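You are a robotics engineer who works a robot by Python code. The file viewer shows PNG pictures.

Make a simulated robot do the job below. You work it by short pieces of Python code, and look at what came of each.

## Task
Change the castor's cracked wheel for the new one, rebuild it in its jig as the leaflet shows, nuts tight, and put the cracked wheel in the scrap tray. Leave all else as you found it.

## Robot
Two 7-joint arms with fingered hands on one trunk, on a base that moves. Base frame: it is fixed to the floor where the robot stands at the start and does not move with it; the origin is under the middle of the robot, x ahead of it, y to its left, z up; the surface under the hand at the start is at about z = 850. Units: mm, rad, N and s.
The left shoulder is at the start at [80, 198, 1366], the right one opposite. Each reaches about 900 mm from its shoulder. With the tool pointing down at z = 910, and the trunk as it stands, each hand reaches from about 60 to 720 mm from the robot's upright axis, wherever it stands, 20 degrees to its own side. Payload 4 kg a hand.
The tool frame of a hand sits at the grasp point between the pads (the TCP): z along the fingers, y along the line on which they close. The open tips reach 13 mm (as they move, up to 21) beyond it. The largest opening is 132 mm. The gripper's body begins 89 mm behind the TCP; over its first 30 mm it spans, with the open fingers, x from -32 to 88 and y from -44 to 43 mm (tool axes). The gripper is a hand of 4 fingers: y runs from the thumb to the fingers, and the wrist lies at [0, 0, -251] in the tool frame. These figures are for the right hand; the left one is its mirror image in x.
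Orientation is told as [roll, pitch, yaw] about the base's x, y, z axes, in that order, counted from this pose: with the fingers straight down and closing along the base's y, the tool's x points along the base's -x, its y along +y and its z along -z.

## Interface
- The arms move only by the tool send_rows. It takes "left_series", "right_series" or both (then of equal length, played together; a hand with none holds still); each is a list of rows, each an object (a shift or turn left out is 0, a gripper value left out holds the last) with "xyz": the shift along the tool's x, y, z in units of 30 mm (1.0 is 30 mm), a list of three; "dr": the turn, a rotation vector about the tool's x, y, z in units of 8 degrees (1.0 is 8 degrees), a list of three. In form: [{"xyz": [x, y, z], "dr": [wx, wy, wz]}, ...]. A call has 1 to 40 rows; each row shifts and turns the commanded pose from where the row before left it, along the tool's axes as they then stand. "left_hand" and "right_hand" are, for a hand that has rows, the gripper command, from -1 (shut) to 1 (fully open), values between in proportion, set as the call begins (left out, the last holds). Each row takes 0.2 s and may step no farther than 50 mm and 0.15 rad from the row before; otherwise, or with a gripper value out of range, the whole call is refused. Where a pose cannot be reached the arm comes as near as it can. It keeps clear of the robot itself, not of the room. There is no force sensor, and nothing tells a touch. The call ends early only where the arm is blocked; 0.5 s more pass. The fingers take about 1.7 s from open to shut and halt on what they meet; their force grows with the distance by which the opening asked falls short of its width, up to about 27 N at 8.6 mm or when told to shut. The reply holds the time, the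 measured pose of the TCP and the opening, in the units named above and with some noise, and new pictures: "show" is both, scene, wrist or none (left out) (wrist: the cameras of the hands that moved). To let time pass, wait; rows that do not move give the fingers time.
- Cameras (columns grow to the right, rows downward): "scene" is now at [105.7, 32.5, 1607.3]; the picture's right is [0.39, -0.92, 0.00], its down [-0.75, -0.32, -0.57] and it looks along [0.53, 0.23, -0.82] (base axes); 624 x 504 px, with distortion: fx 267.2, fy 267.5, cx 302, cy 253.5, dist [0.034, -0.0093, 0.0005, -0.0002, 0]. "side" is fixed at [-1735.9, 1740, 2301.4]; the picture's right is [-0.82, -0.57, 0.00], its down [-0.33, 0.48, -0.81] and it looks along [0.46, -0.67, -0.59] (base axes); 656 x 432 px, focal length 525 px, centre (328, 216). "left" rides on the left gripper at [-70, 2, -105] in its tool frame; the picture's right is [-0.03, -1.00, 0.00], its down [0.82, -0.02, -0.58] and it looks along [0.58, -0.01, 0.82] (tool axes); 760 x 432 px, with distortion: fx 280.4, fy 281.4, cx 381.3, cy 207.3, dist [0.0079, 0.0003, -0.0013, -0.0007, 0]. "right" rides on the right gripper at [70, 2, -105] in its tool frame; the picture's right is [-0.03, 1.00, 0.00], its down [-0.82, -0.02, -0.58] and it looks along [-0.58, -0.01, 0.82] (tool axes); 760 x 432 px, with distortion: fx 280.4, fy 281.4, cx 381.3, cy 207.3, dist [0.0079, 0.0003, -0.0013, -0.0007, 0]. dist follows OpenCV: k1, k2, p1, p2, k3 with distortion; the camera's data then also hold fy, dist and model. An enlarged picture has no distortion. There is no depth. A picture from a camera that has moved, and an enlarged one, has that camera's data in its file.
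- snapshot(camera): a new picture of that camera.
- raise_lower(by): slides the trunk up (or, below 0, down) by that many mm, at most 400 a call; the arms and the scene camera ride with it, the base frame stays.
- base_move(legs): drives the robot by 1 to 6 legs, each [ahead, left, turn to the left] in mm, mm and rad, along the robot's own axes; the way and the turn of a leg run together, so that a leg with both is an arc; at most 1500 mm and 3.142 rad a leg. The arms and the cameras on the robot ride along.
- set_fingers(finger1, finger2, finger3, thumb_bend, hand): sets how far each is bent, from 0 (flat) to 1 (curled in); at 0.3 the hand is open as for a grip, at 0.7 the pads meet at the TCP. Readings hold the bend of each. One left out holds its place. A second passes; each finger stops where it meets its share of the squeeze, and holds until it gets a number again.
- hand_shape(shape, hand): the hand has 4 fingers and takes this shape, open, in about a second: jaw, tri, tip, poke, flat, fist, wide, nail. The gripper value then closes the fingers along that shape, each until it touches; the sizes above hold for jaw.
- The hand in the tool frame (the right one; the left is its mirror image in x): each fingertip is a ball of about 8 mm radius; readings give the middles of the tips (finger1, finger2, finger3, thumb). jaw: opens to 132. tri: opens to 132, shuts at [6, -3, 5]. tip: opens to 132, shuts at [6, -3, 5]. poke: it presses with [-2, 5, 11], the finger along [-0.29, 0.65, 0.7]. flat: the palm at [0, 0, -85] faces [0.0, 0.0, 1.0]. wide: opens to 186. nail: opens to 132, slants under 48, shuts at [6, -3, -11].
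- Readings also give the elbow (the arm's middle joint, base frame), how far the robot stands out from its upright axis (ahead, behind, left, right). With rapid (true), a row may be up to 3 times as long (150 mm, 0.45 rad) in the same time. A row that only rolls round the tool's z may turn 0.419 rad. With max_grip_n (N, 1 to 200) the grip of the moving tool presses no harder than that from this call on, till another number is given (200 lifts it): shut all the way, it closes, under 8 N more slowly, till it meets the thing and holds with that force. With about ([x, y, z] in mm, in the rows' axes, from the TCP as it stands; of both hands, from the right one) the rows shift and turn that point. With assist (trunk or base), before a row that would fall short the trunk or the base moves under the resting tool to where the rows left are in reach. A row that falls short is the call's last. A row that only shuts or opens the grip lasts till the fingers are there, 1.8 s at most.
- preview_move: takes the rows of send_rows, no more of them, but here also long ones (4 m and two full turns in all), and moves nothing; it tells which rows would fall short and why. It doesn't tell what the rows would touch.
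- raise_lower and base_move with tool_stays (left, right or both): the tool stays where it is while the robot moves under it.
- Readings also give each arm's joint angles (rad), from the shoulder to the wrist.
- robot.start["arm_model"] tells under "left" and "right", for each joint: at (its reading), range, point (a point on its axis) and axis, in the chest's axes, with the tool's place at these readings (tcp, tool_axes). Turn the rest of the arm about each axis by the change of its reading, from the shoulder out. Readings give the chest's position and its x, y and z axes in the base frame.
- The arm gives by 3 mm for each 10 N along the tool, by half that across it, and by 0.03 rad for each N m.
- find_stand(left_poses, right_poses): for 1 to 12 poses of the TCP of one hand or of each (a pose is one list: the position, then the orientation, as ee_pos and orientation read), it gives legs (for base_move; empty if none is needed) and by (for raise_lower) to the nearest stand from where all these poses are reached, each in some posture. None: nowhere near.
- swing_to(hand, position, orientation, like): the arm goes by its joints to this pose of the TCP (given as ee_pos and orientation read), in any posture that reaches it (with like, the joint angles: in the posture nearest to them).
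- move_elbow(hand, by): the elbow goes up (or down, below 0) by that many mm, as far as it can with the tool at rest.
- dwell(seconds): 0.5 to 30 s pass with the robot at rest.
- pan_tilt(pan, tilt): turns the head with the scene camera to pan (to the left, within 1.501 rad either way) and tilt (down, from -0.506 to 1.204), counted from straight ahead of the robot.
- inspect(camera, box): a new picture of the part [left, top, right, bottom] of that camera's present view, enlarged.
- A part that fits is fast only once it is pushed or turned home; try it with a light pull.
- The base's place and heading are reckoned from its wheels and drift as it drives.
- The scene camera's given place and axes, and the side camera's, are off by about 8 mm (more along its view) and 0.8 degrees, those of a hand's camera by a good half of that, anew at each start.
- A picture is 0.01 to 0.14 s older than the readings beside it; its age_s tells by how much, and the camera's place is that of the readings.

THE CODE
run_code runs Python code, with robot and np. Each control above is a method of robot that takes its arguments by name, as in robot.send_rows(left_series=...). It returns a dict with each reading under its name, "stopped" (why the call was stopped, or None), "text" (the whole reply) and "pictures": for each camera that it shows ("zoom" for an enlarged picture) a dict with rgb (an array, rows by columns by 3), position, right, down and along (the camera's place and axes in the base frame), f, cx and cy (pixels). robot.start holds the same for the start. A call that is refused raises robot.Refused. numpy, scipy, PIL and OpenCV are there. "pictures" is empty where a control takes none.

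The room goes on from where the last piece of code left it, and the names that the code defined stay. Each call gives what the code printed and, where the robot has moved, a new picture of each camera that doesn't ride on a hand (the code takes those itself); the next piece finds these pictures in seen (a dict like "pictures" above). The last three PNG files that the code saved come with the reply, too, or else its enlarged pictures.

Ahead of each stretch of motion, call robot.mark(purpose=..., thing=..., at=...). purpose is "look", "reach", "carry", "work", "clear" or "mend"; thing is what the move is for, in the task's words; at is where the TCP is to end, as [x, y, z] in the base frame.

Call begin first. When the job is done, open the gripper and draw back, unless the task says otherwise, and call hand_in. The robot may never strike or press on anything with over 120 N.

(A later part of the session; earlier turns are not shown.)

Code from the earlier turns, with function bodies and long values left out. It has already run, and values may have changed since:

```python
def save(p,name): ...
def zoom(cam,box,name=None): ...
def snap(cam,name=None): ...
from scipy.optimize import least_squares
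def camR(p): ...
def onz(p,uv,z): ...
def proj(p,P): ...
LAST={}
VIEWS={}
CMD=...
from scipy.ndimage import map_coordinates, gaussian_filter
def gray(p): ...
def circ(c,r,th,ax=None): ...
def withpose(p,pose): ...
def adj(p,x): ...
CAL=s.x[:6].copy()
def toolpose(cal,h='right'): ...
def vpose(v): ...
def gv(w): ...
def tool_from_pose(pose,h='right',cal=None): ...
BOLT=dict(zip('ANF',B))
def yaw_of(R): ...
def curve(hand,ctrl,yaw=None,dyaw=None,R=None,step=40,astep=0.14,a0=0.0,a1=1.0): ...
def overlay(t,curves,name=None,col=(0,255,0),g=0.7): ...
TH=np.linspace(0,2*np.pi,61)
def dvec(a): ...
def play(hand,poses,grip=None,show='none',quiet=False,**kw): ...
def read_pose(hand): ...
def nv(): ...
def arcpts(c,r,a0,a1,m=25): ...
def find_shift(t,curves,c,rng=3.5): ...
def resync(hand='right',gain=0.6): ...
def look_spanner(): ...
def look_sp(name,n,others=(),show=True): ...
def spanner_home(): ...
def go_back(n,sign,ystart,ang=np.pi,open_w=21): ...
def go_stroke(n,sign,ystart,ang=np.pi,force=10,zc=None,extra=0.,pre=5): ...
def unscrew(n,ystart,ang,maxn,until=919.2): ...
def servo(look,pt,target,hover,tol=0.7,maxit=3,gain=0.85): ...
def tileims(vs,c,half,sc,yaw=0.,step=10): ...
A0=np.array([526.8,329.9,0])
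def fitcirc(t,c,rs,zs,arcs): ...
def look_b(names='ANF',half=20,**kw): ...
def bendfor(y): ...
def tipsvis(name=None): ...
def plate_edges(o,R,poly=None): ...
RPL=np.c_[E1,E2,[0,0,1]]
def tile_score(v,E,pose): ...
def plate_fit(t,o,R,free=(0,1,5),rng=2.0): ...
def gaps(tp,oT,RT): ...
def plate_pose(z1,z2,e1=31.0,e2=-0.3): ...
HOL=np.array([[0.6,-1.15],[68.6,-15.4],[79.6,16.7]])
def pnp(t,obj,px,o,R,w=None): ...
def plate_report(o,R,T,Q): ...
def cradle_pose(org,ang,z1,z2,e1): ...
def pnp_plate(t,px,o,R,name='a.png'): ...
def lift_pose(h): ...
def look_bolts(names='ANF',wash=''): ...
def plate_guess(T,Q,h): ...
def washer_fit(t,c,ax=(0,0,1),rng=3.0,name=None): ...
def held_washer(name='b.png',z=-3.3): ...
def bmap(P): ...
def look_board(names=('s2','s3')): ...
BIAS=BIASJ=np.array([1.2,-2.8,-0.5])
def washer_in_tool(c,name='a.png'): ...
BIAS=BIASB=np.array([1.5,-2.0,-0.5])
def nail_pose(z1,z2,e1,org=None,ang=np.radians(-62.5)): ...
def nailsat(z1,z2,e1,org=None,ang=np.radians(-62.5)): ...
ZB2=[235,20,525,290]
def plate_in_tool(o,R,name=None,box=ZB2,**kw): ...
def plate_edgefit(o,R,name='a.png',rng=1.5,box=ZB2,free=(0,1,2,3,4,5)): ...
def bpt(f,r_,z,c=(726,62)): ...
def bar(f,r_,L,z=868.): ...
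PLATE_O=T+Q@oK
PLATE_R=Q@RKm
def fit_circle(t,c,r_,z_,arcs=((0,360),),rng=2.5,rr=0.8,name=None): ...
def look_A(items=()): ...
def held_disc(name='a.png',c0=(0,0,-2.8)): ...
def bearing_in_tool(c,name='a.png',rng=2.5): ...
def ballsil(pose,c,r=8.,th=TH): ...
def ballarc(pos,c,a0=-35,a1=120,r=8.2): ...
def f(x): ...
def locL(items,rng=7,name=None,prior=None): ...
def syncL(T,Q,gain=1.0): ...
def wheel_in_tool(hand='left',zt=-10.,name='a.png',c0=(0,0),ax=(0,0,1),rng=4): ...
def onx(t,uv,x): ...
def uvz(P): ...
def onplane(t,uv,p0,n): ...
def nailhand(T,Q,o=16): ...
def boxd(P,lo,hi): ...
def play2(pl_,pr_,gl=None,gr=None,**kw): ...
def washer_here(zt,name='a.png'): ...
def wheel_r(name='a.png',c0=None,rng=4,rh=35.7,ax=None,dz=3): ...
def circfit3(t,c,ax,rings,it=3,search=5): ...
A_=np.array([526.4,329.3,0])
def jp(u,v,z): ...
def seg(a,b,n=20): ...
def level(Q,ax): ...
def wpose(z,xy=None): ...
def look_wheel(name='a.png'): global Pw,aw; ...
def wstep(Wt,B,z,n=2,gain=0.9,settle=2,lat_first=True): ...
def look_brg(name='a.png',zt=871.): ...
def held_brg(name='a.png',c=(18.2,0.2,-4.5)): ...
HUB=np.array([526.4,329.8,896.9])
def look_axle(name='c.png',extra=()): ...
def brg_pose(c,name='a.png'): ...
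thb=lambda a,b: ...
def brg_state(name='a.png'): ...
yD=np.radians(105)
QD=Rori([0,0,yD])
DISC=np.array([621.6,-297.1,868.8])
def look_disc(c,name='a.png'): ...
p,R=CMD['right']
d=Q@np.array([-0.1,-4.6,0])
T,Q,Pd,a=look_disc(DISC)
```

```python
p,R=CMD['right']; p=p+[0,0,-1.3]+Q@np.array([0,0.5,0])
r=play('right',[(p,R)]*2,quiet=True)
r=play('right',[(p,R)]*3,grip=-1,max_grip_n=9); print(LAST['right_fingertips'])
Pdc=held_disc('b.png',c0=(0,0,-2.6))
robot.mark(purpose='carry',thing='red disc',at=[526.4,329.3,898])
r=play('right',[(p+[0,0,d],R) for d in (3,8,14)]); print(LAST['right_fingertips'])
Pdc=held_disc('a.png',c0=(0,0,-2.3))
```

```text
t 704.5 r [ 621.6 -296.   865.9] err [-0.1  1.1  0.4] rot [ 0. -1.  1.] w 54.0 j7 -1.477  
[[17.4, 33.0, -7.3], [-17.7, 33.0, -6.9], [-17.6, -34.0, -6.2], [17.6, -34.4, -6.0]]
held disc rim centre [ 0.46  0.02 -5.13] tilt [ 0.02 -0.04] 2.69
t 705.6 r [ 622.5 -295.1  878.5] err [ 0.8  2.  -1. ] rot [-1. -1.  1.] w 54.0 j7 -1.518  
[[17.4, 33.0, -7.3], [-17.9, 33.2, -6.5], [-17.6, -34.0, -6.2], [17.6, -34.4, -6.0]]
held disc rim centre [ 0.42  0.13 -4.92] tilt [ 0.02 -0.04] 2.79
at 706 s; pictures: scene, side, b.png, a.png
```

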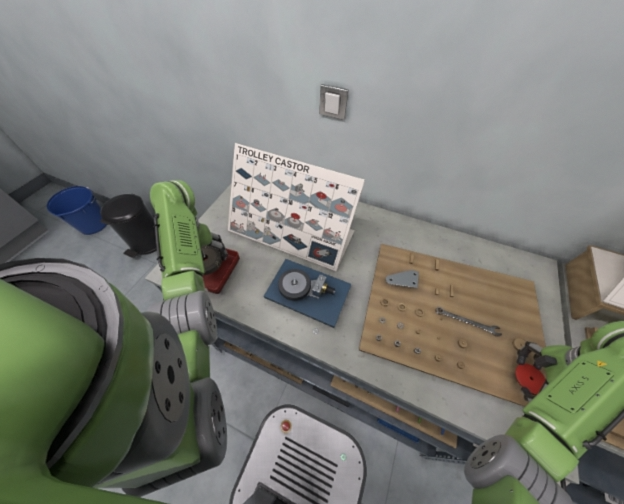

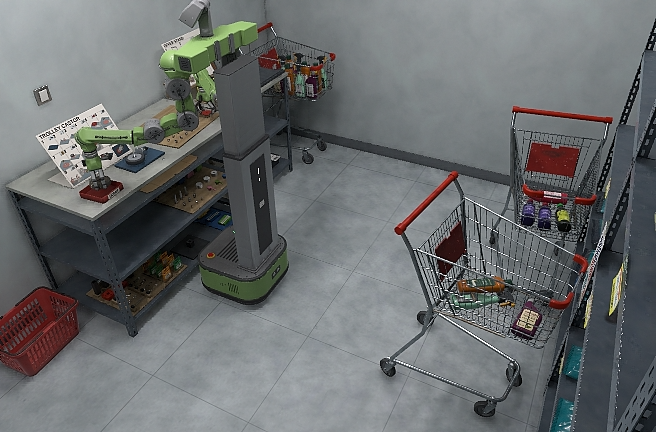

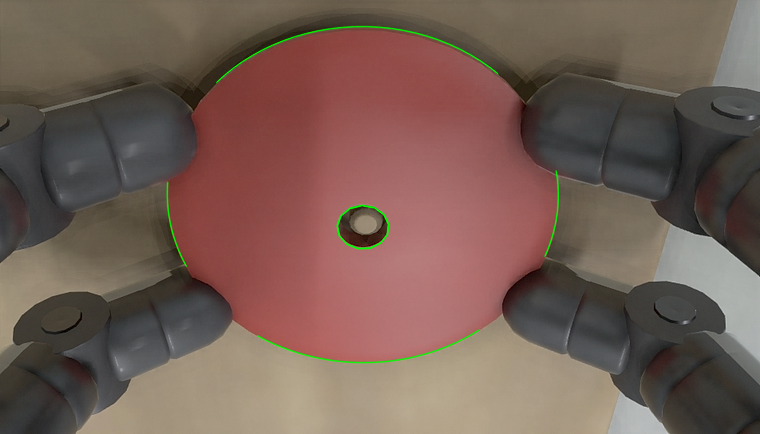

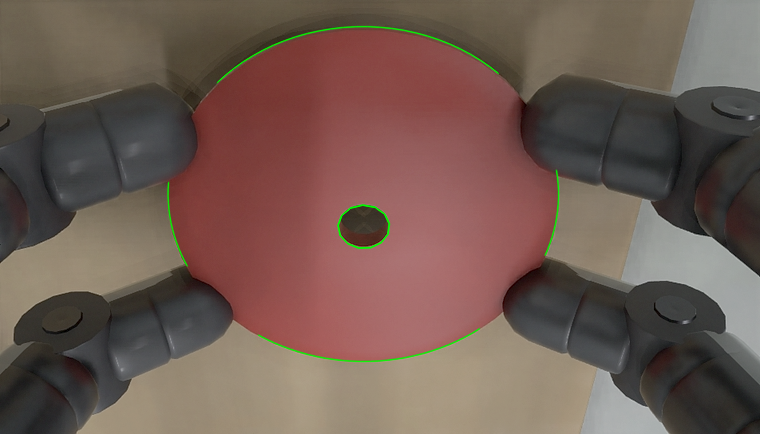

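```python
resync(gain=0.5); BIAS=BIASJ.copy()
Ph=A_+[0,0,924.5]-QD@np.array([0.4,0.1,0]); p=CMD['right'][0]
ps=curve('right',[p+[0,0,80],Ph+[15,-100,42],Ph],yaw=yD,step=46)
print([x[0].round(0).tolist() for x in ps])
r=play('right',ps+[ps[-1]]*2); print(LAST['right_fingertips'])
Pdc=held_disc('a.png',c0=(0,0,-3.6))
v,T,Q=look_bolts('NF'); save(VIEWS[v]['full'],'b.png'); print('disc',T+Q@Pdc)
```

```text
[[621.0, -286.0, 897.0], [615.0, -247.0, 916.0], [608.0, -206.0, 927.0], [602.0, -163.0, 935.0], [595.0, -120.0, 940.0], [589.0, -77.0, 944.0], [582.0, -34.0, 947.0], [575.0, 9.0, 949.0], [569.0, 52.0, 950.0], [562.0, 95.0, 950.0], [556.0, 138.0, 949.0], [549.0, 181.0, 947.0], [542.0, 224.0, 944.0], [536.0, 267.0, 939.0], [529.0, 309.0, 931.0], [526.0, 330.0, 924.0]]
t 710.5 r [526.1 328.3 924.8] err [-0.3 -1.4  0.3] rot [-1. -0. -1.] w 50.7 j7 -0.106  
[[17.8, 30.3, -8.4], [-17.7, 29.6, -8.9], [-18.0, -31.0, -7.6], [18.7, -31.2, -8.8]]
held disc rim centre [ 1.07 -0.35 -1.65] tilt [-0.   -0.02] 2.06
w213 TCP [526.18 328.3  926.4 ] off [-0.22 -1.41  1.9 ] bias [ 1.89 -2.76 -0.47] res [('bN', 1.6, [-0.2, -0.0])]
disc [526.79 327.35 928.05]
at 710 s; pictures: scene, side, a.png, b.png
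```

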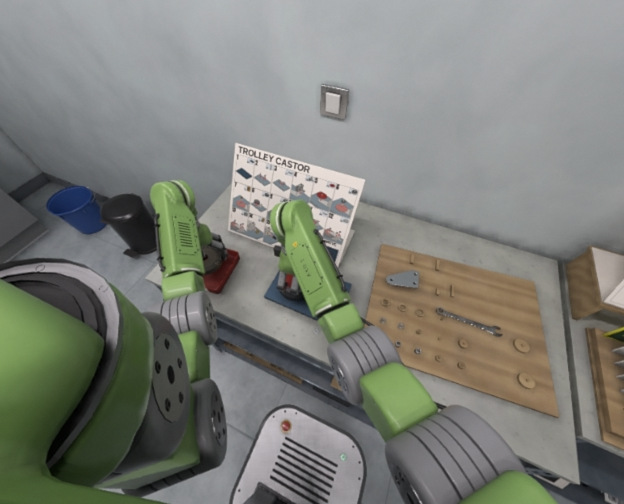

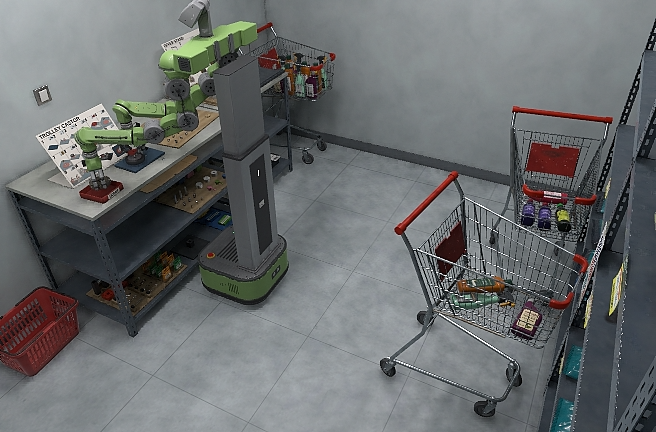

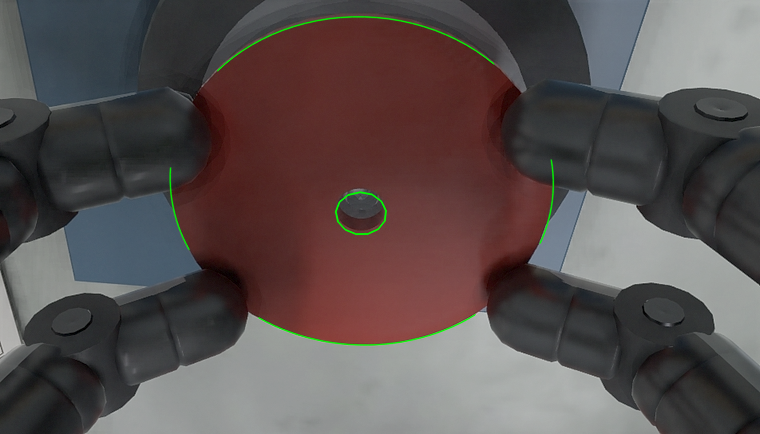

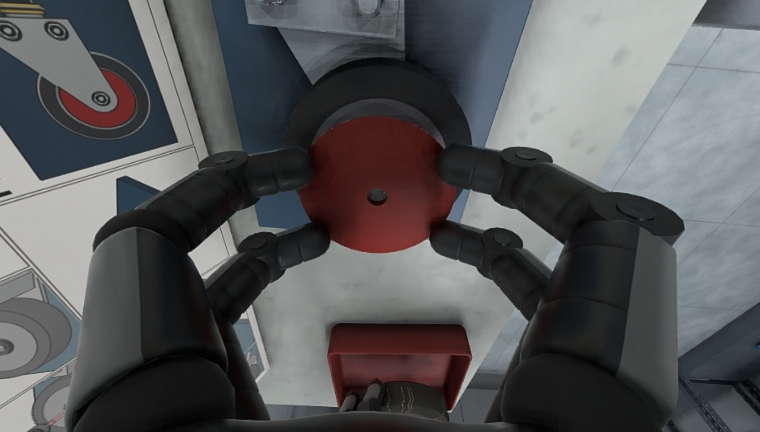

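```python
def icp_pose(tiles,fu,curves,it=4,search=7,sp=1.5,sr=3,D0=None,name=None,gmin=1.2,verbose=True):
    """refine the right camera's pose on known 3-D edges"""
    D0=np.r_[camR(fu).T@BIAS,0,0,0] if D0 is None else D0; D=D0.copy()
    for t in tiles:
        if '_gx' not in t: t['_gy'],t['_gx']=np.gradient(gray(t).mean(-1))
    for k in range(it):
        ps=adj(fu,CAL+D); ob=[]
        for ci,cv in enumerate(curves):
            best=None
            for t in tiles:
                tp=withpose(t,ps); U=proj(tp,cv); H,W=t['rgb'].shape[:2]; ins=(U[:,0]>8)&(U[:,0]<W-8)&(U[:,1]>6)&(U[:,1]<H-8)
                sc=ins.mean()*t['f']**0.2
                if best is None or sc>best[0]: best=(sc,t,U,ins)
            _,t,U,ins=best; dd=np.gradient(U,axis=0); n=np.c_[dd[:,1],-dd[:,0]]; n/=np.linalg.norm(n,axis=1)[:,None]
            pxmm=t['f']/np.linalg.norm(cv.mean(0)-ps[0]); sw=search*pxmm/4.
            s=np.linspace(-sw,sw,61); X=U[:,None]+s[None,:,None]*n[:,None]; co=[X[...,1],X[...,0]]
            g=np.abs(map_coordinates(t['_gx'],co,order=1)*n[:,0:1]+map_coordinates(t['_gy'],co,order=1)*n[:,1:2])*(1-0.3*np.abs(s)/sw); j=g.argmax(1)
            ob.append((t,U+s[j][:,None]*n,n,ins*(g.max(1)>gmin)*3/np.sqrt(len(cv))/pxmm/0.25,cv,pxmm))
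        def f(D):
            ps=adj(fu,CAL+D); return np.concatenate([(D-D0)[:3]/sp,(D-D0)[3:]/sr]+[w*((proj(withpose(t,ps),cv)-U)*n).sum(1) for t,U,n,w,cv,_ in ob])
        s_=least_squares(f,D,loss='soft_l1',f_scale=0.6); D=s_.x; search=max(2.5,search*0.65)
    ps=adj(fu,CAL+D); T,Q=tool_from_pose(ps)
    if name: overlay(withpose(tiles[0],ps),curves,name)
    if verbose: print('TCP',T,'bias',camR(fu)@D[:3],D[3:],'res mm',[round(float(np.median((((proj(withpose(t,ps),cv)-U)*n).sum(1)/px)[w>0])),2) if (w>0).any() else None for t,U,n,w,cv,px in ob])
    return T,Q,ps
def disc_pose(c,name='a.png'):
    t=withpose(zoom('right',[290,105,470,265]),toolpose(CAL)); tt2=lambda a,b:thb(a,b)
    P,a,rms,C=circfit3(t,c,[0,0,1.],[(33.9,0,thb(-42,42)),(33.9,0,thb(140,220)),(33.9,0,thb(84,108)),(33.9,0,thb(-108,-84))],search=4)
    t2=withpose(zoom('right',[355,178,400,215]),toolpose(CAL)); h=P-2.4*a; uv,s=find_shift(t2,[circ(h,4.45,TH,a)],h,2); h2=onz(t2,uv,h[2])
    overlay(t2,[circ(h2,4.45,TH,a),circ(h2+4*a,4.45,TH,a)],name); print('rim',P,a,'rms %.2f'%rms,'hole top',h,h2,'%.1f'%s); return P,a,h2,t2
Pdc,ad,h2,t2=disc_pose([1,-0.3,-1.7])
fu=snap('right'); tl=[zoom('right',[225,0,485,150])]
yy=285
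curves=[seg(jp(-43,11,902.7),jp(9,11,902.7)),seg(jp(11,9,902.7),jp(11,-2,902.7),8),arcpts(HUB,35.7,yy-42,yy+42),arcpts(HUB-[0,0,3],49.3,yy-60,yy+60),seg(jp(-107.5,20,864),jp(-107.5,70,864))]
print(uvz([452,394,0]),uvz([481,167,0]))
T,Q,ps=icp_pose(tl,fu,curves[:4],name='b.png'); print('hole bottom',T+Q@(h2+4*ad),'bolt in tool',Q.T@(BOLT['A']-T))
```

```text
rim [ 1.03 -0.43 -1.49] [-0.02  0.    1.  ] rms 0.49 hole top [ 1.07 -0.43 -3.89] [ 1.81 -0.24 -3.89] 1.4
[-107.   143.6    0. ] [-110.7  -85.2    0. ]
TCP [526.11 328.71 922.45] bias [ 1.82 -2.02 -4.22] [ 3.28  0.58 -8.34] res mm [0.12, 0.02, -0.11, -0.09]
hole bottom [526.8  327.1  922.35] bolt in tool [-0.53 -0.44  2.95]
at 710 s; pictures: a.png, b.png
```

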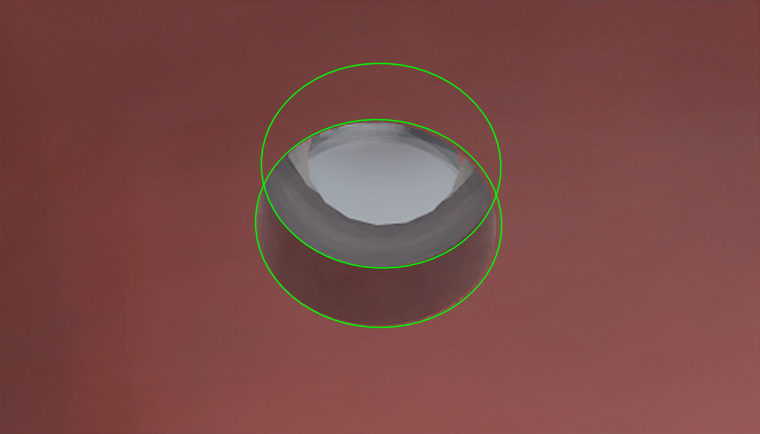

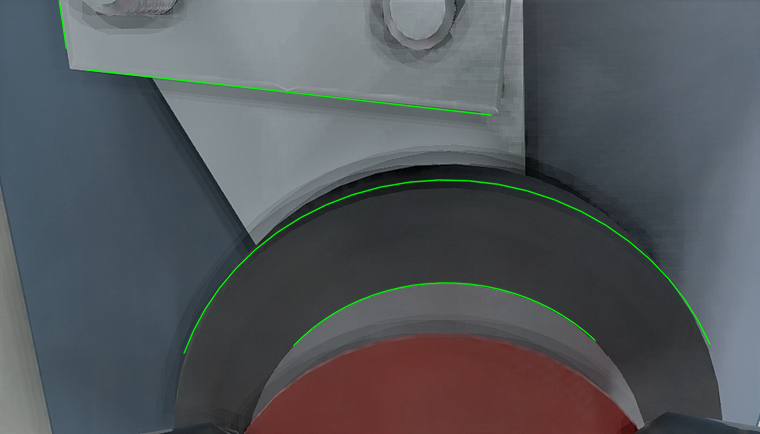

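```python
p,R=CMD['right']; d=Q@np.array([-2.8,-0.1,0])+[0,0,-2.8]
r=play('right',[(p+d,R)]*3)
def tip_via_hole(t2,h,zs,rt=3.0):
    for z in zs:
        c=np.array([h[0],h[1],z]); uv,s=find_shift(t2,[arcpts(c,rt,100,260)],c,2.5); print('  z',z,onz(t2,uv,z),'%.1f'%s)
Pdc,ad,h2,t2=disc_pose(Pdc)
fu=snap('right'); tl=[zoom('right',[225,0,485,150])]
T,Q,ps=icp_pose(tl,fu,curves[:3],name='b.png',sp=1.0); print('hole bottom',T+Q@(h2+4*ad),'bolt in tool',Q.T@(BOLT['A']-T)); tip_via_hole(t2,h2,(1,2,3,4))
```

```text
t 711.6 r [525.1 330.6 924. ] err [-0.7 -1.8  2.3] rot [-1. -0. -1.] w 50.7 j7 -0.087  
rim [ 1.11 -0.24 -1.45] [-0.02 -0.01  1.  ] rms 0.78 hole top [ 1.16 -0.21 -3.85] [ 1.74 -0.42 -3.85] 1.4
TCP [525.79 331.61 919.29] bias [ 1.45 -2.9  -3.56] [ 2.71  0.41 -6.72] res mm [0.11, 0.18, -0.09]
hole bottom [526.68 330.14 919.15] bolt in tool [ 2.36  0.01 -0.2 ]
  z 1 [ 2.53 -0.08  1.  ] 2.2
  z 2 [ 1.9  -0.12  2.  ] 2.2
  z 3 [ 1.26 -0.16  3.  ] 2.2
  z 4 [ 0.66 -0.16  4.  ] 2.2
at 712 s; pictures: scene, side, a.png, b.png
```

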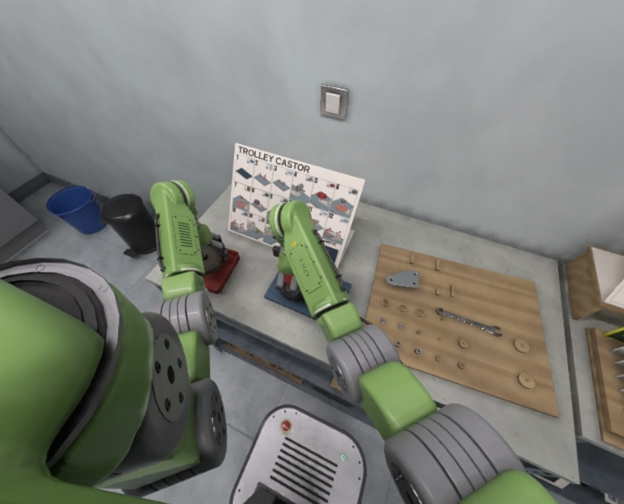

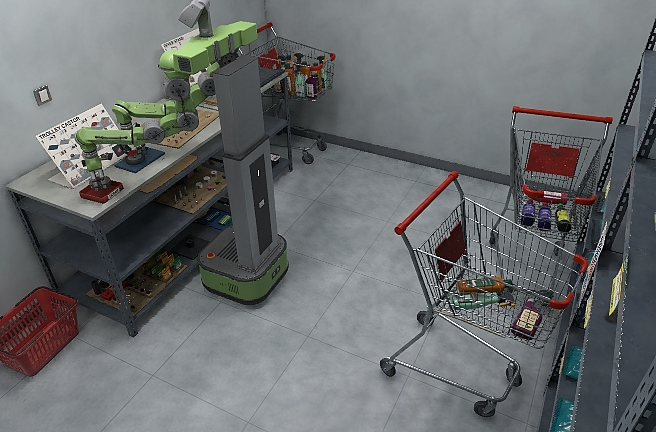

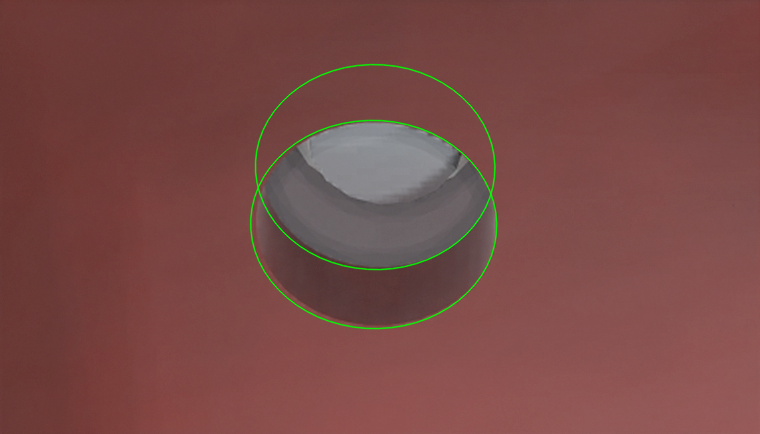

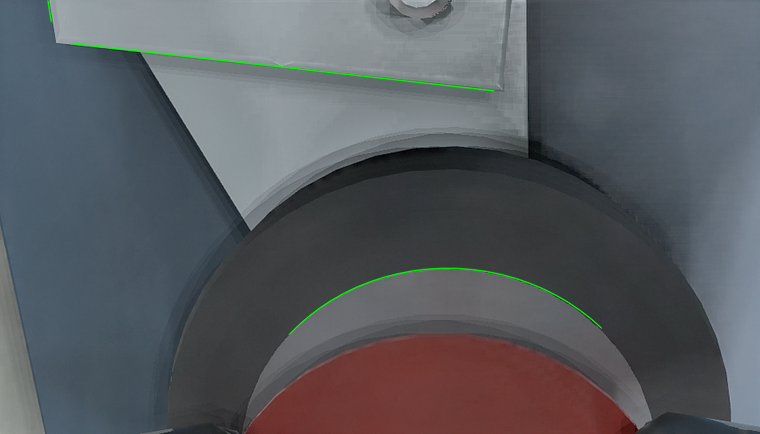

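```python
p,R=CMD['right']
r=play('right',[(p-[0,0,d],R) for d in (2,4,6.5,6.5)]); print(LAST['right_fingertips'])
Pdc,ad,h2,t2=disc_pose(Pdc); print(read_pose('right')[0])
```

```text
t 712.9 r [525.8 330.3 914.7] err [ 0.  -2.1 -0.5] rot [-1. -0. -1.] w 50.7 j7 -0.068  
[[17.8, 30.3, -8.4], [-17.7, 29.6, -8.9], [-18.0, -31.0, -7.6], [18.7, -31.2, -8.8]]
rim [ 1.37 -0.41 -1.45] [-0.03  0.    1.  ] rms 0.34 hole top [ 1.45 -0.41 -3.85] [ 1.94 -0.35 -3.85] 1.4
[525.78 330.32 914.7 ]
at 713 s; pictures: scene, side, a.png
```

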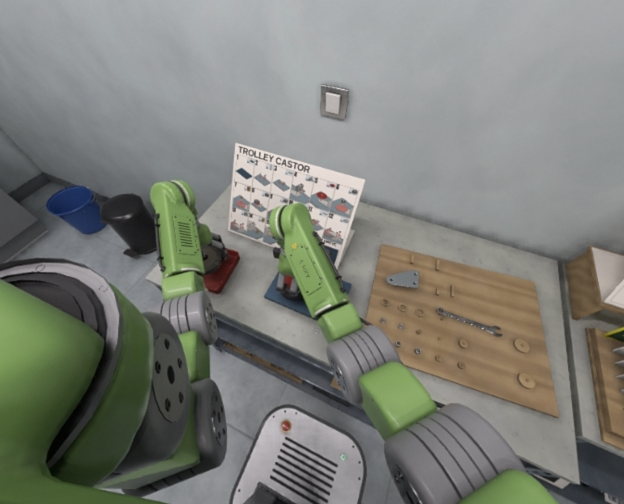

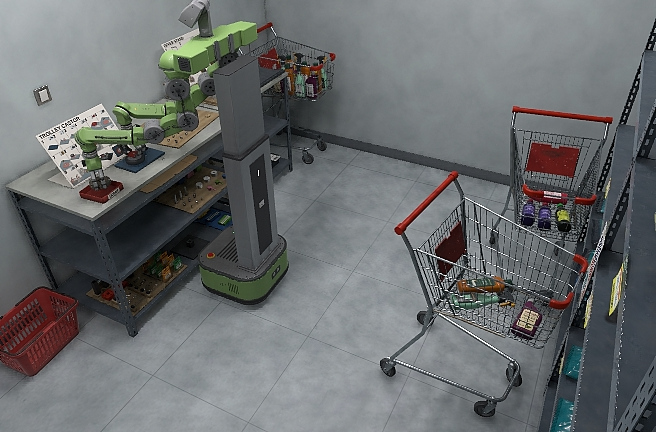

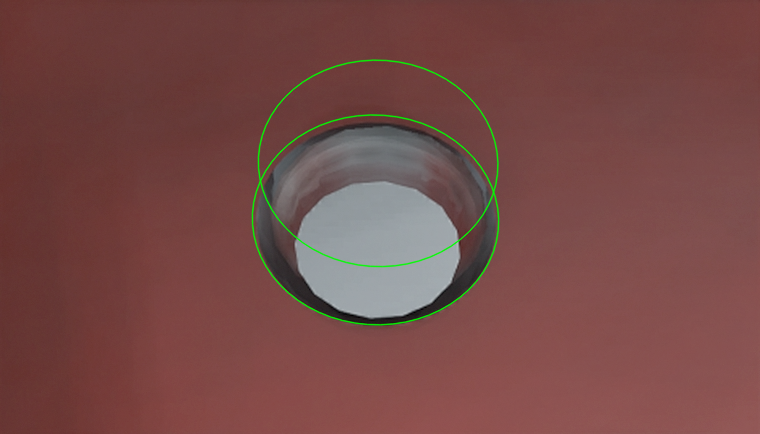

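```python
p,R=CMD['right']
r=play('right',[(p-[0,0,d],R) for d in (4,9,13,13)]); print(LAST['right_fingertips'])
Pdc,ad,h2,t2=disc_pose(Pdc,'b.png')
p,R=CMD['right']; robot.mark(purpose='clear',thing='red disc',at=list(p+[0,0,32]))
r=play('right',[(p,R)]*3+[(p+[0,0,1.5],R)],grip=gv(57.5)); print(LAST['right_fingertips'])
T,Q,Pd,a=look_disc(A_+[0,0,900.0])
```

```text
t 714.2 r [525.6 331.6 901.8] err [-0.2 -0.8 -0.4] rot [-1. -1. -1.] w 50.7 j7 -0.031  
[[17.8, 30.3, -8.4], [-17.7, 29.6, -8.9], [-18.0, -31.0, -7.6], [18.7, -31.2, -8.8]]
rim [ 1.4  -0.39 -1.57] [-0.03 -0.    1.  ] rms 0.39 hole top [ 1.47 -0.38 -3.97] [ 0.98 -0.01 -3.97] 1.5
t 715.8 r [525.2 330.  903. ] err [-0.6 -2.4 -0.7] rot [-1. -1.  1.] w 57.5 j7 -0.035  
[[17.6, 36.9, -5.5], [-18.0, 37.8, -3.6], [-17.7, -37.5, -3.4], [18.7, -36.3, -3.5]]
TCP [527.13 330.61 902.58] disc [528.2  329.04 902.76] [ -11.   27. 1000.] rms 1.14 in tool [ 1.8  -0.63 -0.18]
at 716 s; pictures: scene, side, b.png, a.png
```

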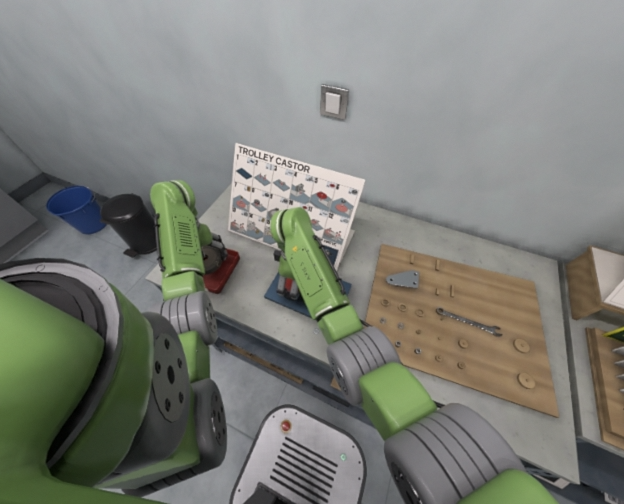

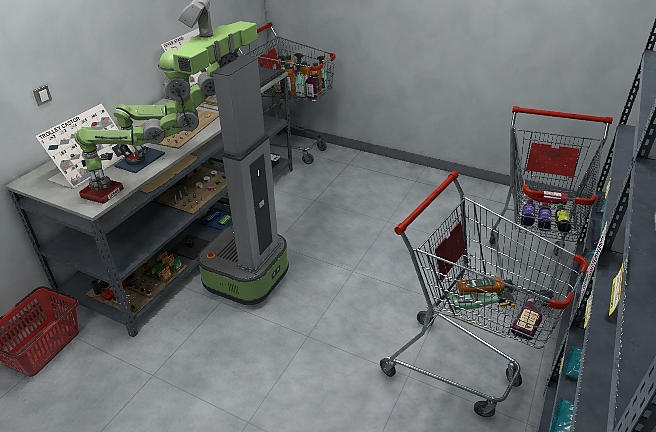

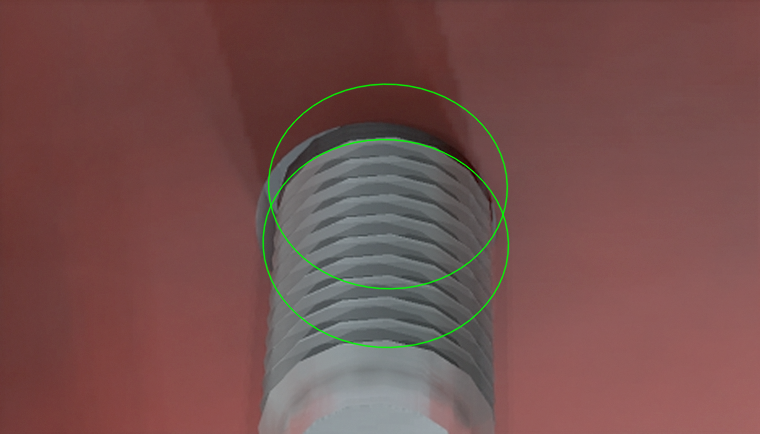

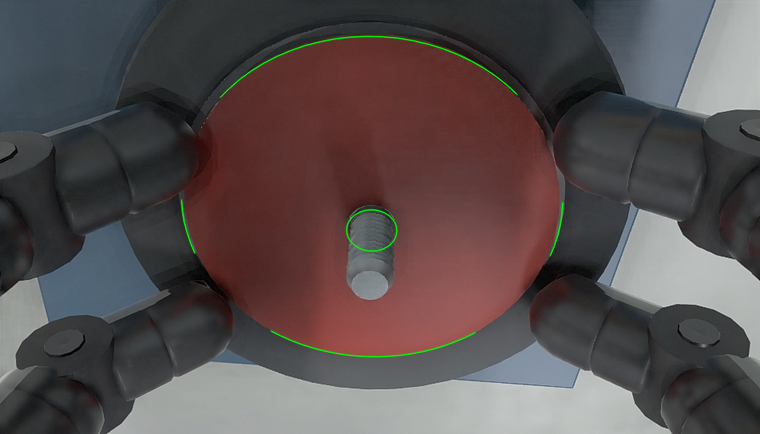

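```python
p,R=CMD['right']; d=Q@np.array([1.2,-0.3,0])
r=play('right',[(p+d+[0,0,z],R) for z in (2,7,16,30)],grip=gv(60))
v,T,Q=look_bolts('ANF'); t=withpose(zoom('right',[280,60,480,230]),vpose(v)); c=A_+[0,0,900.]
Pd,a,rms,C=circfit3(t,c,[0,0,1.],[(33.9,0,thb(285+100,285+260)),(33.9,0,thb(285-100,285+100))],search=3); print(Pd,a,rms); overlay(t,C,'a.png')
print(PLATE_O,PLATE_R,HOL,RPL,A0); save(zoom('side',[122,142,146,160]),'b.png'); save(zoom('scene',[376,250,466,305]),'c.png')
```

```text
t 717.7 r [525.7 328.8 934.3] err [-0.7 -2.5  0.6] rot [ 0. -1. -1.] w 60.2 j7 -0.129  
w214 TCP [525.78 326.33 936.02] off [-0.56 -5.03  2.32] bias [ 1.04 -4.84  2.44] res [('bA', 2.8, [-2.0, 0.8]), ('bN', 1.5, [4.7, -0.7])]
[526.73 327.17 904.98] [-0.01  0.02  1.  ] 0.6268067881951446
[710.65  91.5  871.  ] [[ 0.56  0.83 -0.  ]
 [-0.83  0.56  0.  ]
 [-0.    0.    1.  ]] [[  0.6   -1.15]
 [ 68.6  -15.4 ]
 [ 79.6   16.7 ]] [[ 0.46  0.89  0.  ]
 [-0.89  0.46  0.  ]
 [ 0.    0.    1.  ]] [526.8 329.9   0. ]
at 718 s; pictures: scene, side, a.png, b.png, c.png
```

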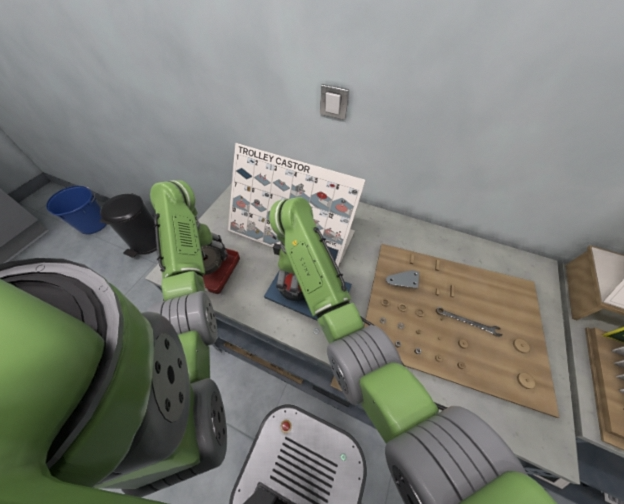

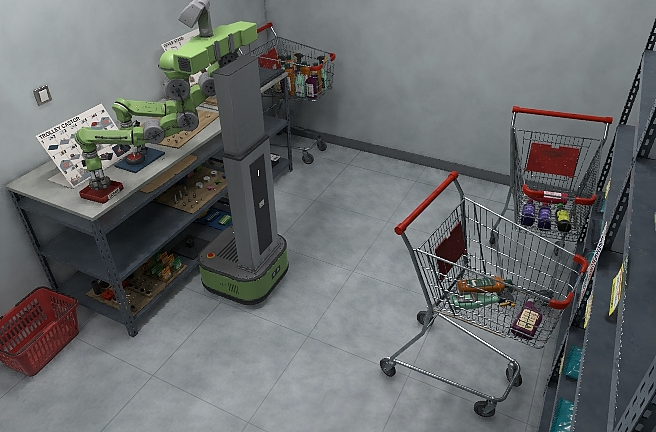

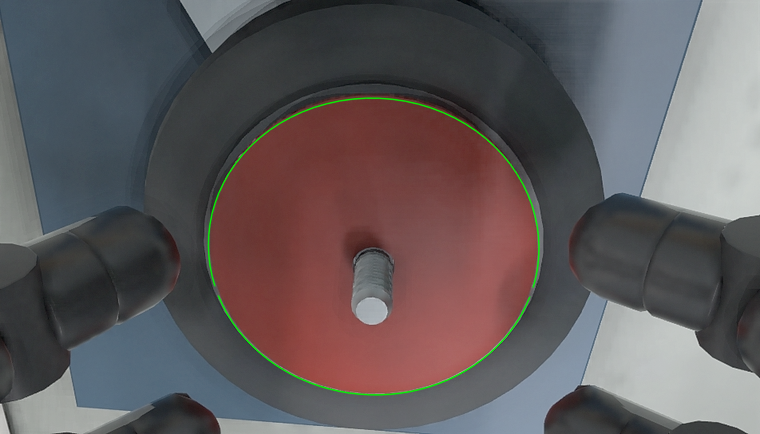

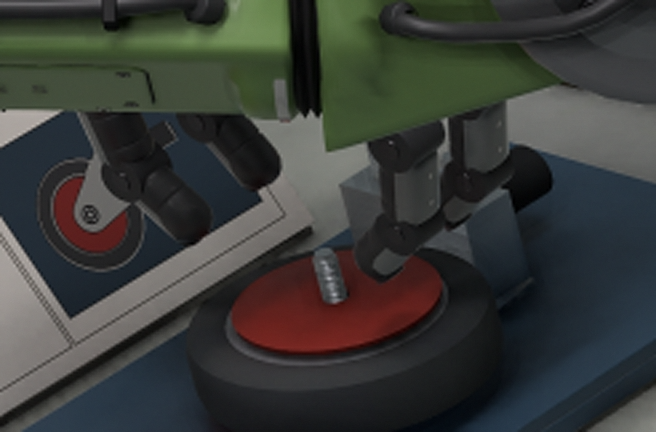

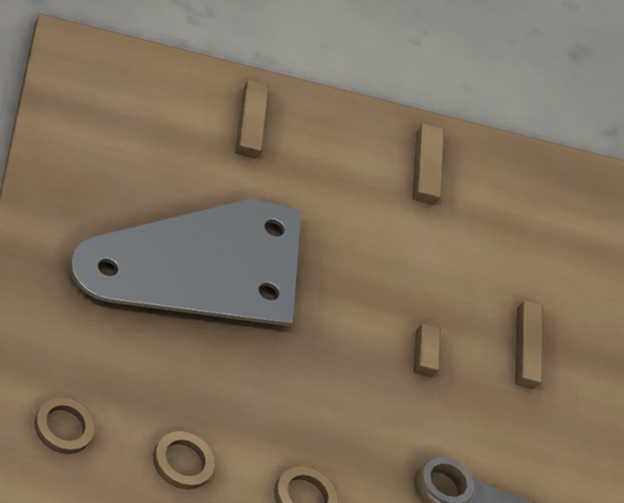

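```python
def disc_height(t,yy,name):
    Ph_,a,rms,C1=circfit3(t,HUB,[0,0,1.],[(35.7,0,thb(yy-75,yy+75))],search=5)
    out=[]
    for z in np.arange(897.5,903,0.5):
        c=np.array([*BOLT['A'][:2],z]); cv=[arcpts(c,33.9,yy+95,yy+265)]; uv,s=find_shift(t,cv,c,3); out.append((z,onz(t,uv,z).round(1).tolist()))
    cv=[arcpts(HUB,35.7,yy-80,yy+80)]; uv,s=find_shift(t,cv,HUB,3); Hc=onz(t,uv,HUB[2]); print('hub',Hc,out[::2])
    B=onz(t,find_shift(t,[circ(BOLT['A'],3,TH)],BOLT['A'],3)[0],919.5); print('bolt',B)
    overlay(t,[arcpts(Hc,35.7,yy-80,yy+80),circ([Hc[0],Hc[1],900.3],33.9,TH),circ([Hc[0],Hc[1],902.7],4.45,TH)],name)
fu=VIEWS[v]['full']; pose=adj(fu,CAL+np.r_[camR(fu).T@BIAS,0,0,0])
disc_height(withpose(t,pose),285,'a.png')
V=VIEWS['w186']; disc_height(withpose(V['tiles'][-1],vpose('w186')),300,'b.png')
```

```text
hub [526.91 330.07 896.9 ] [(np.float64(897.5), [526.6, 331.5, 897.5]), (np.float64(898.5), [526.7, 330.8, 898.5]), (np.float64(899.5), [526.8, 330.3, 899.5]), (np.float64(900.5), [527.2, 329.8, 900.5]), (np.float64(901.5), [527.3, 329.1, 901.5]), (np.float64(902.5), [527.4, 328.5, 902.5])]
bolt [526.73 329.28 919.5 ]
hub [524.55 332.14 896.9 ] [(np.float64(897.5), [525.8, 331.6, 897.5]), (np.float64(898.5), [526.1, 331.1, 898.5]), (np.float64(899.5), [526.3, 330.5, 899.5]), (np.float64(900.5), [526.4, 329.9, 900.5]), (np.float64(901.5), [526.7, 329.3, 901.5]), (np.float64(902.5), [527.0, 328.7, 902.5])]
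bolt [526.46 329.56 919.5 ]
at 718 s; pictures: a.png, b.png
```

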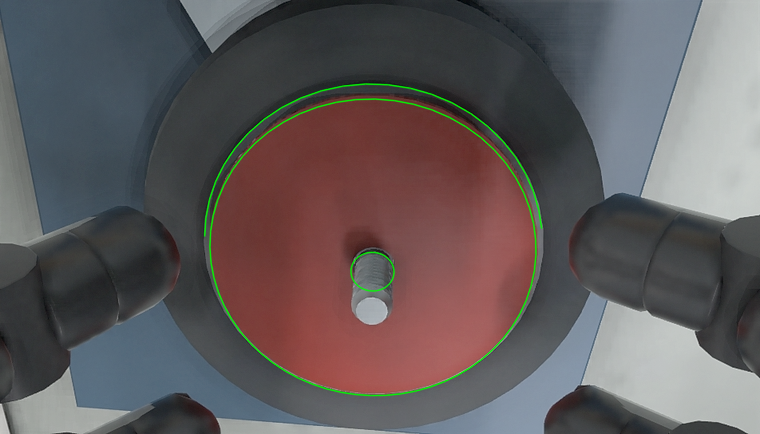

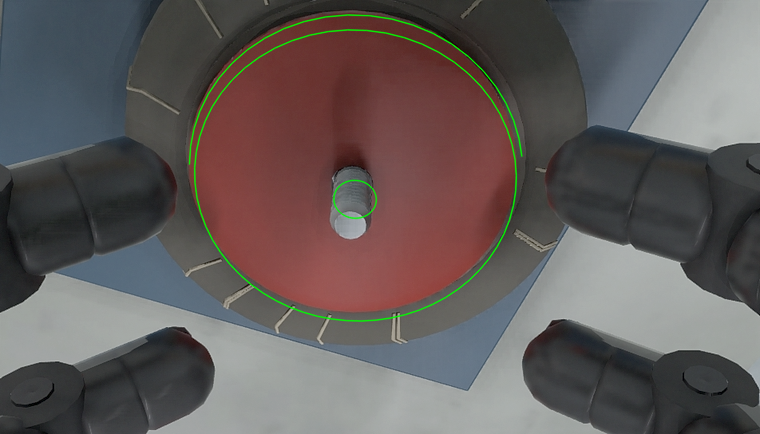

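```python
resync(gain=0.5); BIAS=BIASB.copy()
angP=np.radians(-55.8); Pg,QP=nailsat(866.3,866.3,9.5,PLATE_O,angP); print(Pg,np.degrees(yaw_of(QP)),QP.T@(PLATE_O-Pg))
robot.mark(purpose='reach',thing='top plate',at=list(Pg))
p=CMD['right'][0]; Ph=Pg+[0,0,14]
ps=curve('right',[p+[10,-40,25],Ph+[-20,20,70],Ph],R=QP,dyaw=np.radians(19),step=44,a0=0.1,a1=0.85)
print([x[0].round(0).tolist() for x in ps])
r=play('right',ps+[ps[-1]]*2,grip=gv(50))
def look_plate(O,Rp,name='a.png',rng=3,free=(0,1,5)):
    fu=snap('right'); pose=adj(fu,CAL+np.r_[camR(fu).T@BIAS,0,0,0]); T,Q=tool_from_pose(pose)
    o,R=plate_edgefit(Q.T@(O-T),Q.T@Rp,name,rng=rng,box=[265,45,495,290],free=free)
    print('TCP',T,'plate origin',T+Q@o,'ang %.1f'%np.degrees(np.arctan2(*(Q@R)[[1,0],0])),'in tool',o); return T,Q,o,R
T,Q,o,R=look_plate(PLATE_O,PLATE_R); save(snap('right'),'b.png'); print(ZB2)
```

```text
[726.28  68.5  864.2 ] 124.2 [-27.8  -0.   -6.8]
[[535.0, 311.0, 941.0], [559.0, 275.0, 946.0], [585.0, 240.0, 946.0], [611.0, 206.0, 943.0], [639.0, 172.0, 938.0], [666.0, 139.0, 930.0], [693.0, 107.0, 917.0], [718.0, 78.0, 896.0], [726.0, 69.0, 878.0]]
t 720.1 r [723.   70.4 881.3] err [-3.3  1.9  3.1] rot [-2. -4.  3.] w 49.3 j7 -0.932  
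score 2.40
TCP [723.27  68.58 881.07] plate origin [709.79  91.34 871.  ] ang -55.8 in tool [-26.43  -1.7    9.99]
[235, 20, 525, 290]
at 720 s; pictures: scene, side, a.png, b.png
```

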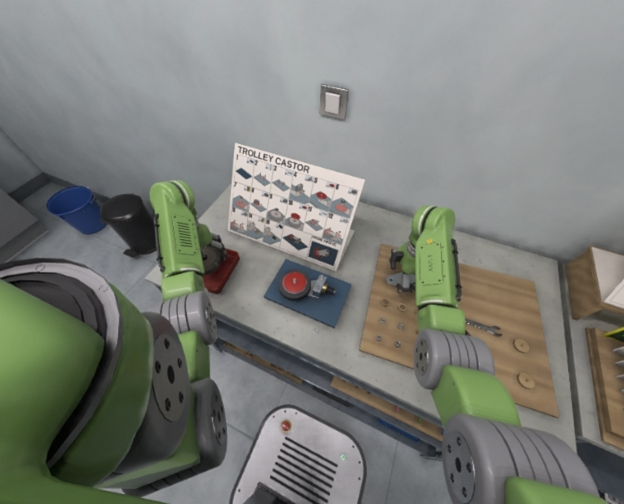

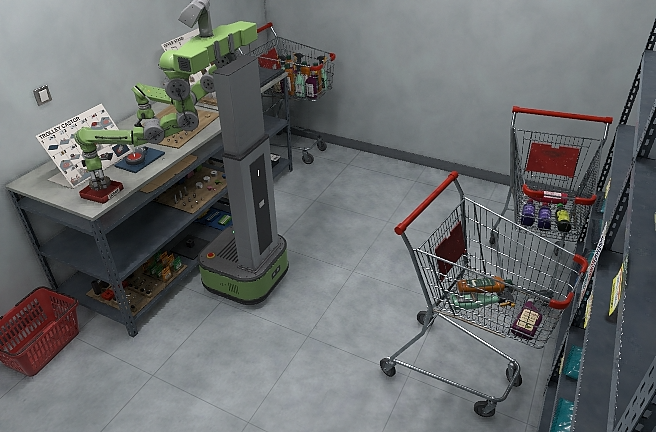

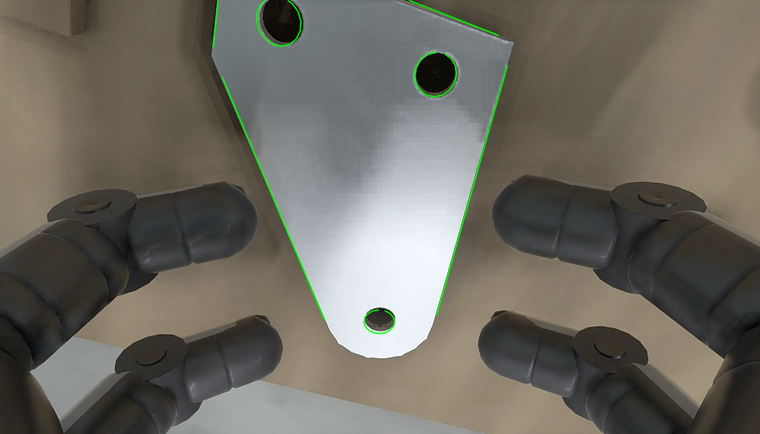

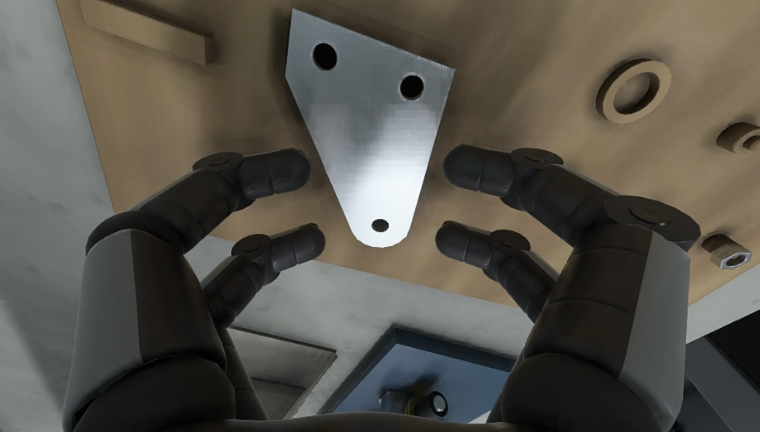

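```python
PO=T+Q@o; PR_=Q@R
p,Rc=CMD['right']; d=Q@(o-np.array([-26.8,-0.5,-6.6]))
print(d)
r=play('right',[(p+[d[0],d[1],d[2]*0.4],Rc),(p+[d[0],d[1],d[2]*0.75],Rc),(p+d+[0,0,0.8],Rc),(p+d+[0,0,0.8],Rc),(p+d+[0,0,0.8],Rc)])
T,Q,o,R=look_plate(PO,PR_,free=(0,1,2,5),rng=2.5); print(LAST['right_fingertips'],read_pose('right')[0])
```

```text
[  1.27   0.35 -16.58]
t 721.3 r [727.4  68.7 864. ] err [-0.2 -0.1  1.6] rot [-2. -4.  3.] w 49.3 j7 -0.88  
score 2.58
TCP [727.28  68.94 864.37] plate origin [710.61  91.69 870.31] ang -55.9 in tool [-28.17   0.91  -6.04]
[[18.1, 32.6, -10.1], [-17.8, 32.3, -8.9], [-17.5, -33.2, -9.0], [18.0, -32.9, -8.7]] [727.38  68.72 864.  ]
at 721 s; pictures: scene, side, a.png
```

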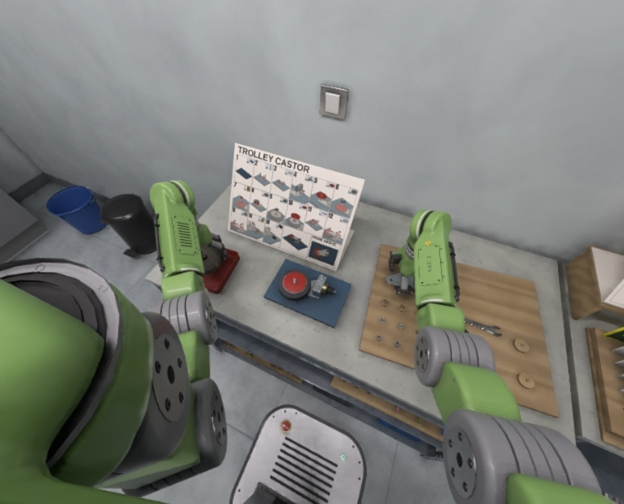

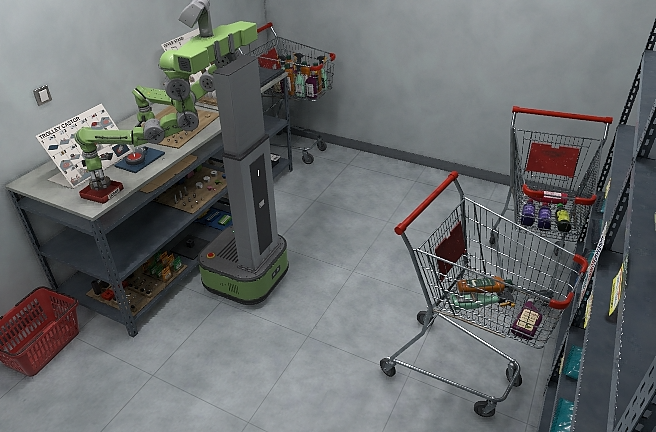

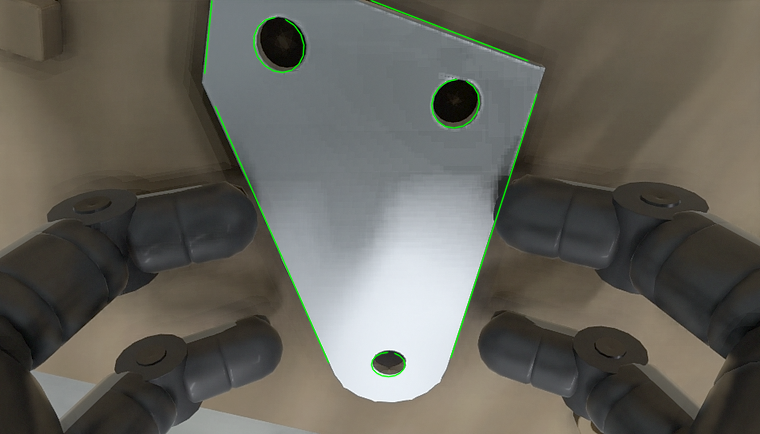

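```python
p,Rc=CMD['right']; p=p+Q@np.array([-0.6,1.0,0.8])
r=play('right',[(p,Rc)]*2,quiet=True)
r=play('right',[(p,Rc)]*3,grip=-1,max_grip_n=14); print(LAST['right_fingertips'])
robot.mark(purpose='carry',thing='top plate',at=list(A0+[0,0,900]+26*dvec(np.radians(-62.5))))
r=play('right',[(p+[0,0,d],Rc) for d in (3,9,18)]); print(LAST['right_fingertips'])
oP,RP=plate_edgefit(np.array([-27.3,0,-5.5]),R,'a.png',rng=1.8,box=[265,45,495,290]); print(oP,RP)
```

```text
t 722.9 r [726.6  69.9 864.4] err [0.2 1.1 2.8] rot [-1. -6.  3.] w 43.4 j7 -0.881  
[[18.7, 33.5, -8.7], [-17.7, 23.8, -8.8], [-17.9, -23.3, -10.1], [18.2, -31.7, -10.0]]
t 723.9 r [727.   69.1 880.6] err [0.6 0.3 1. ] rot [-1. -6.  3.] w 43.7 j7 -0.922  
[[18.4, 30.5, -9.6], [-18.2, 23.8, -10.6], [-17.6, -23.3, -10.5], [16.8, -31.0, -10.1]]
score 2.42
[-27.71  -0.79  -6.09] [[ 1.    0.02  0.01]
 [ 0.02 -1.    0.04]
 [ 0.02 -0.04 -1.  ]]
at 724 s; pictures: scene, side, a.png
```

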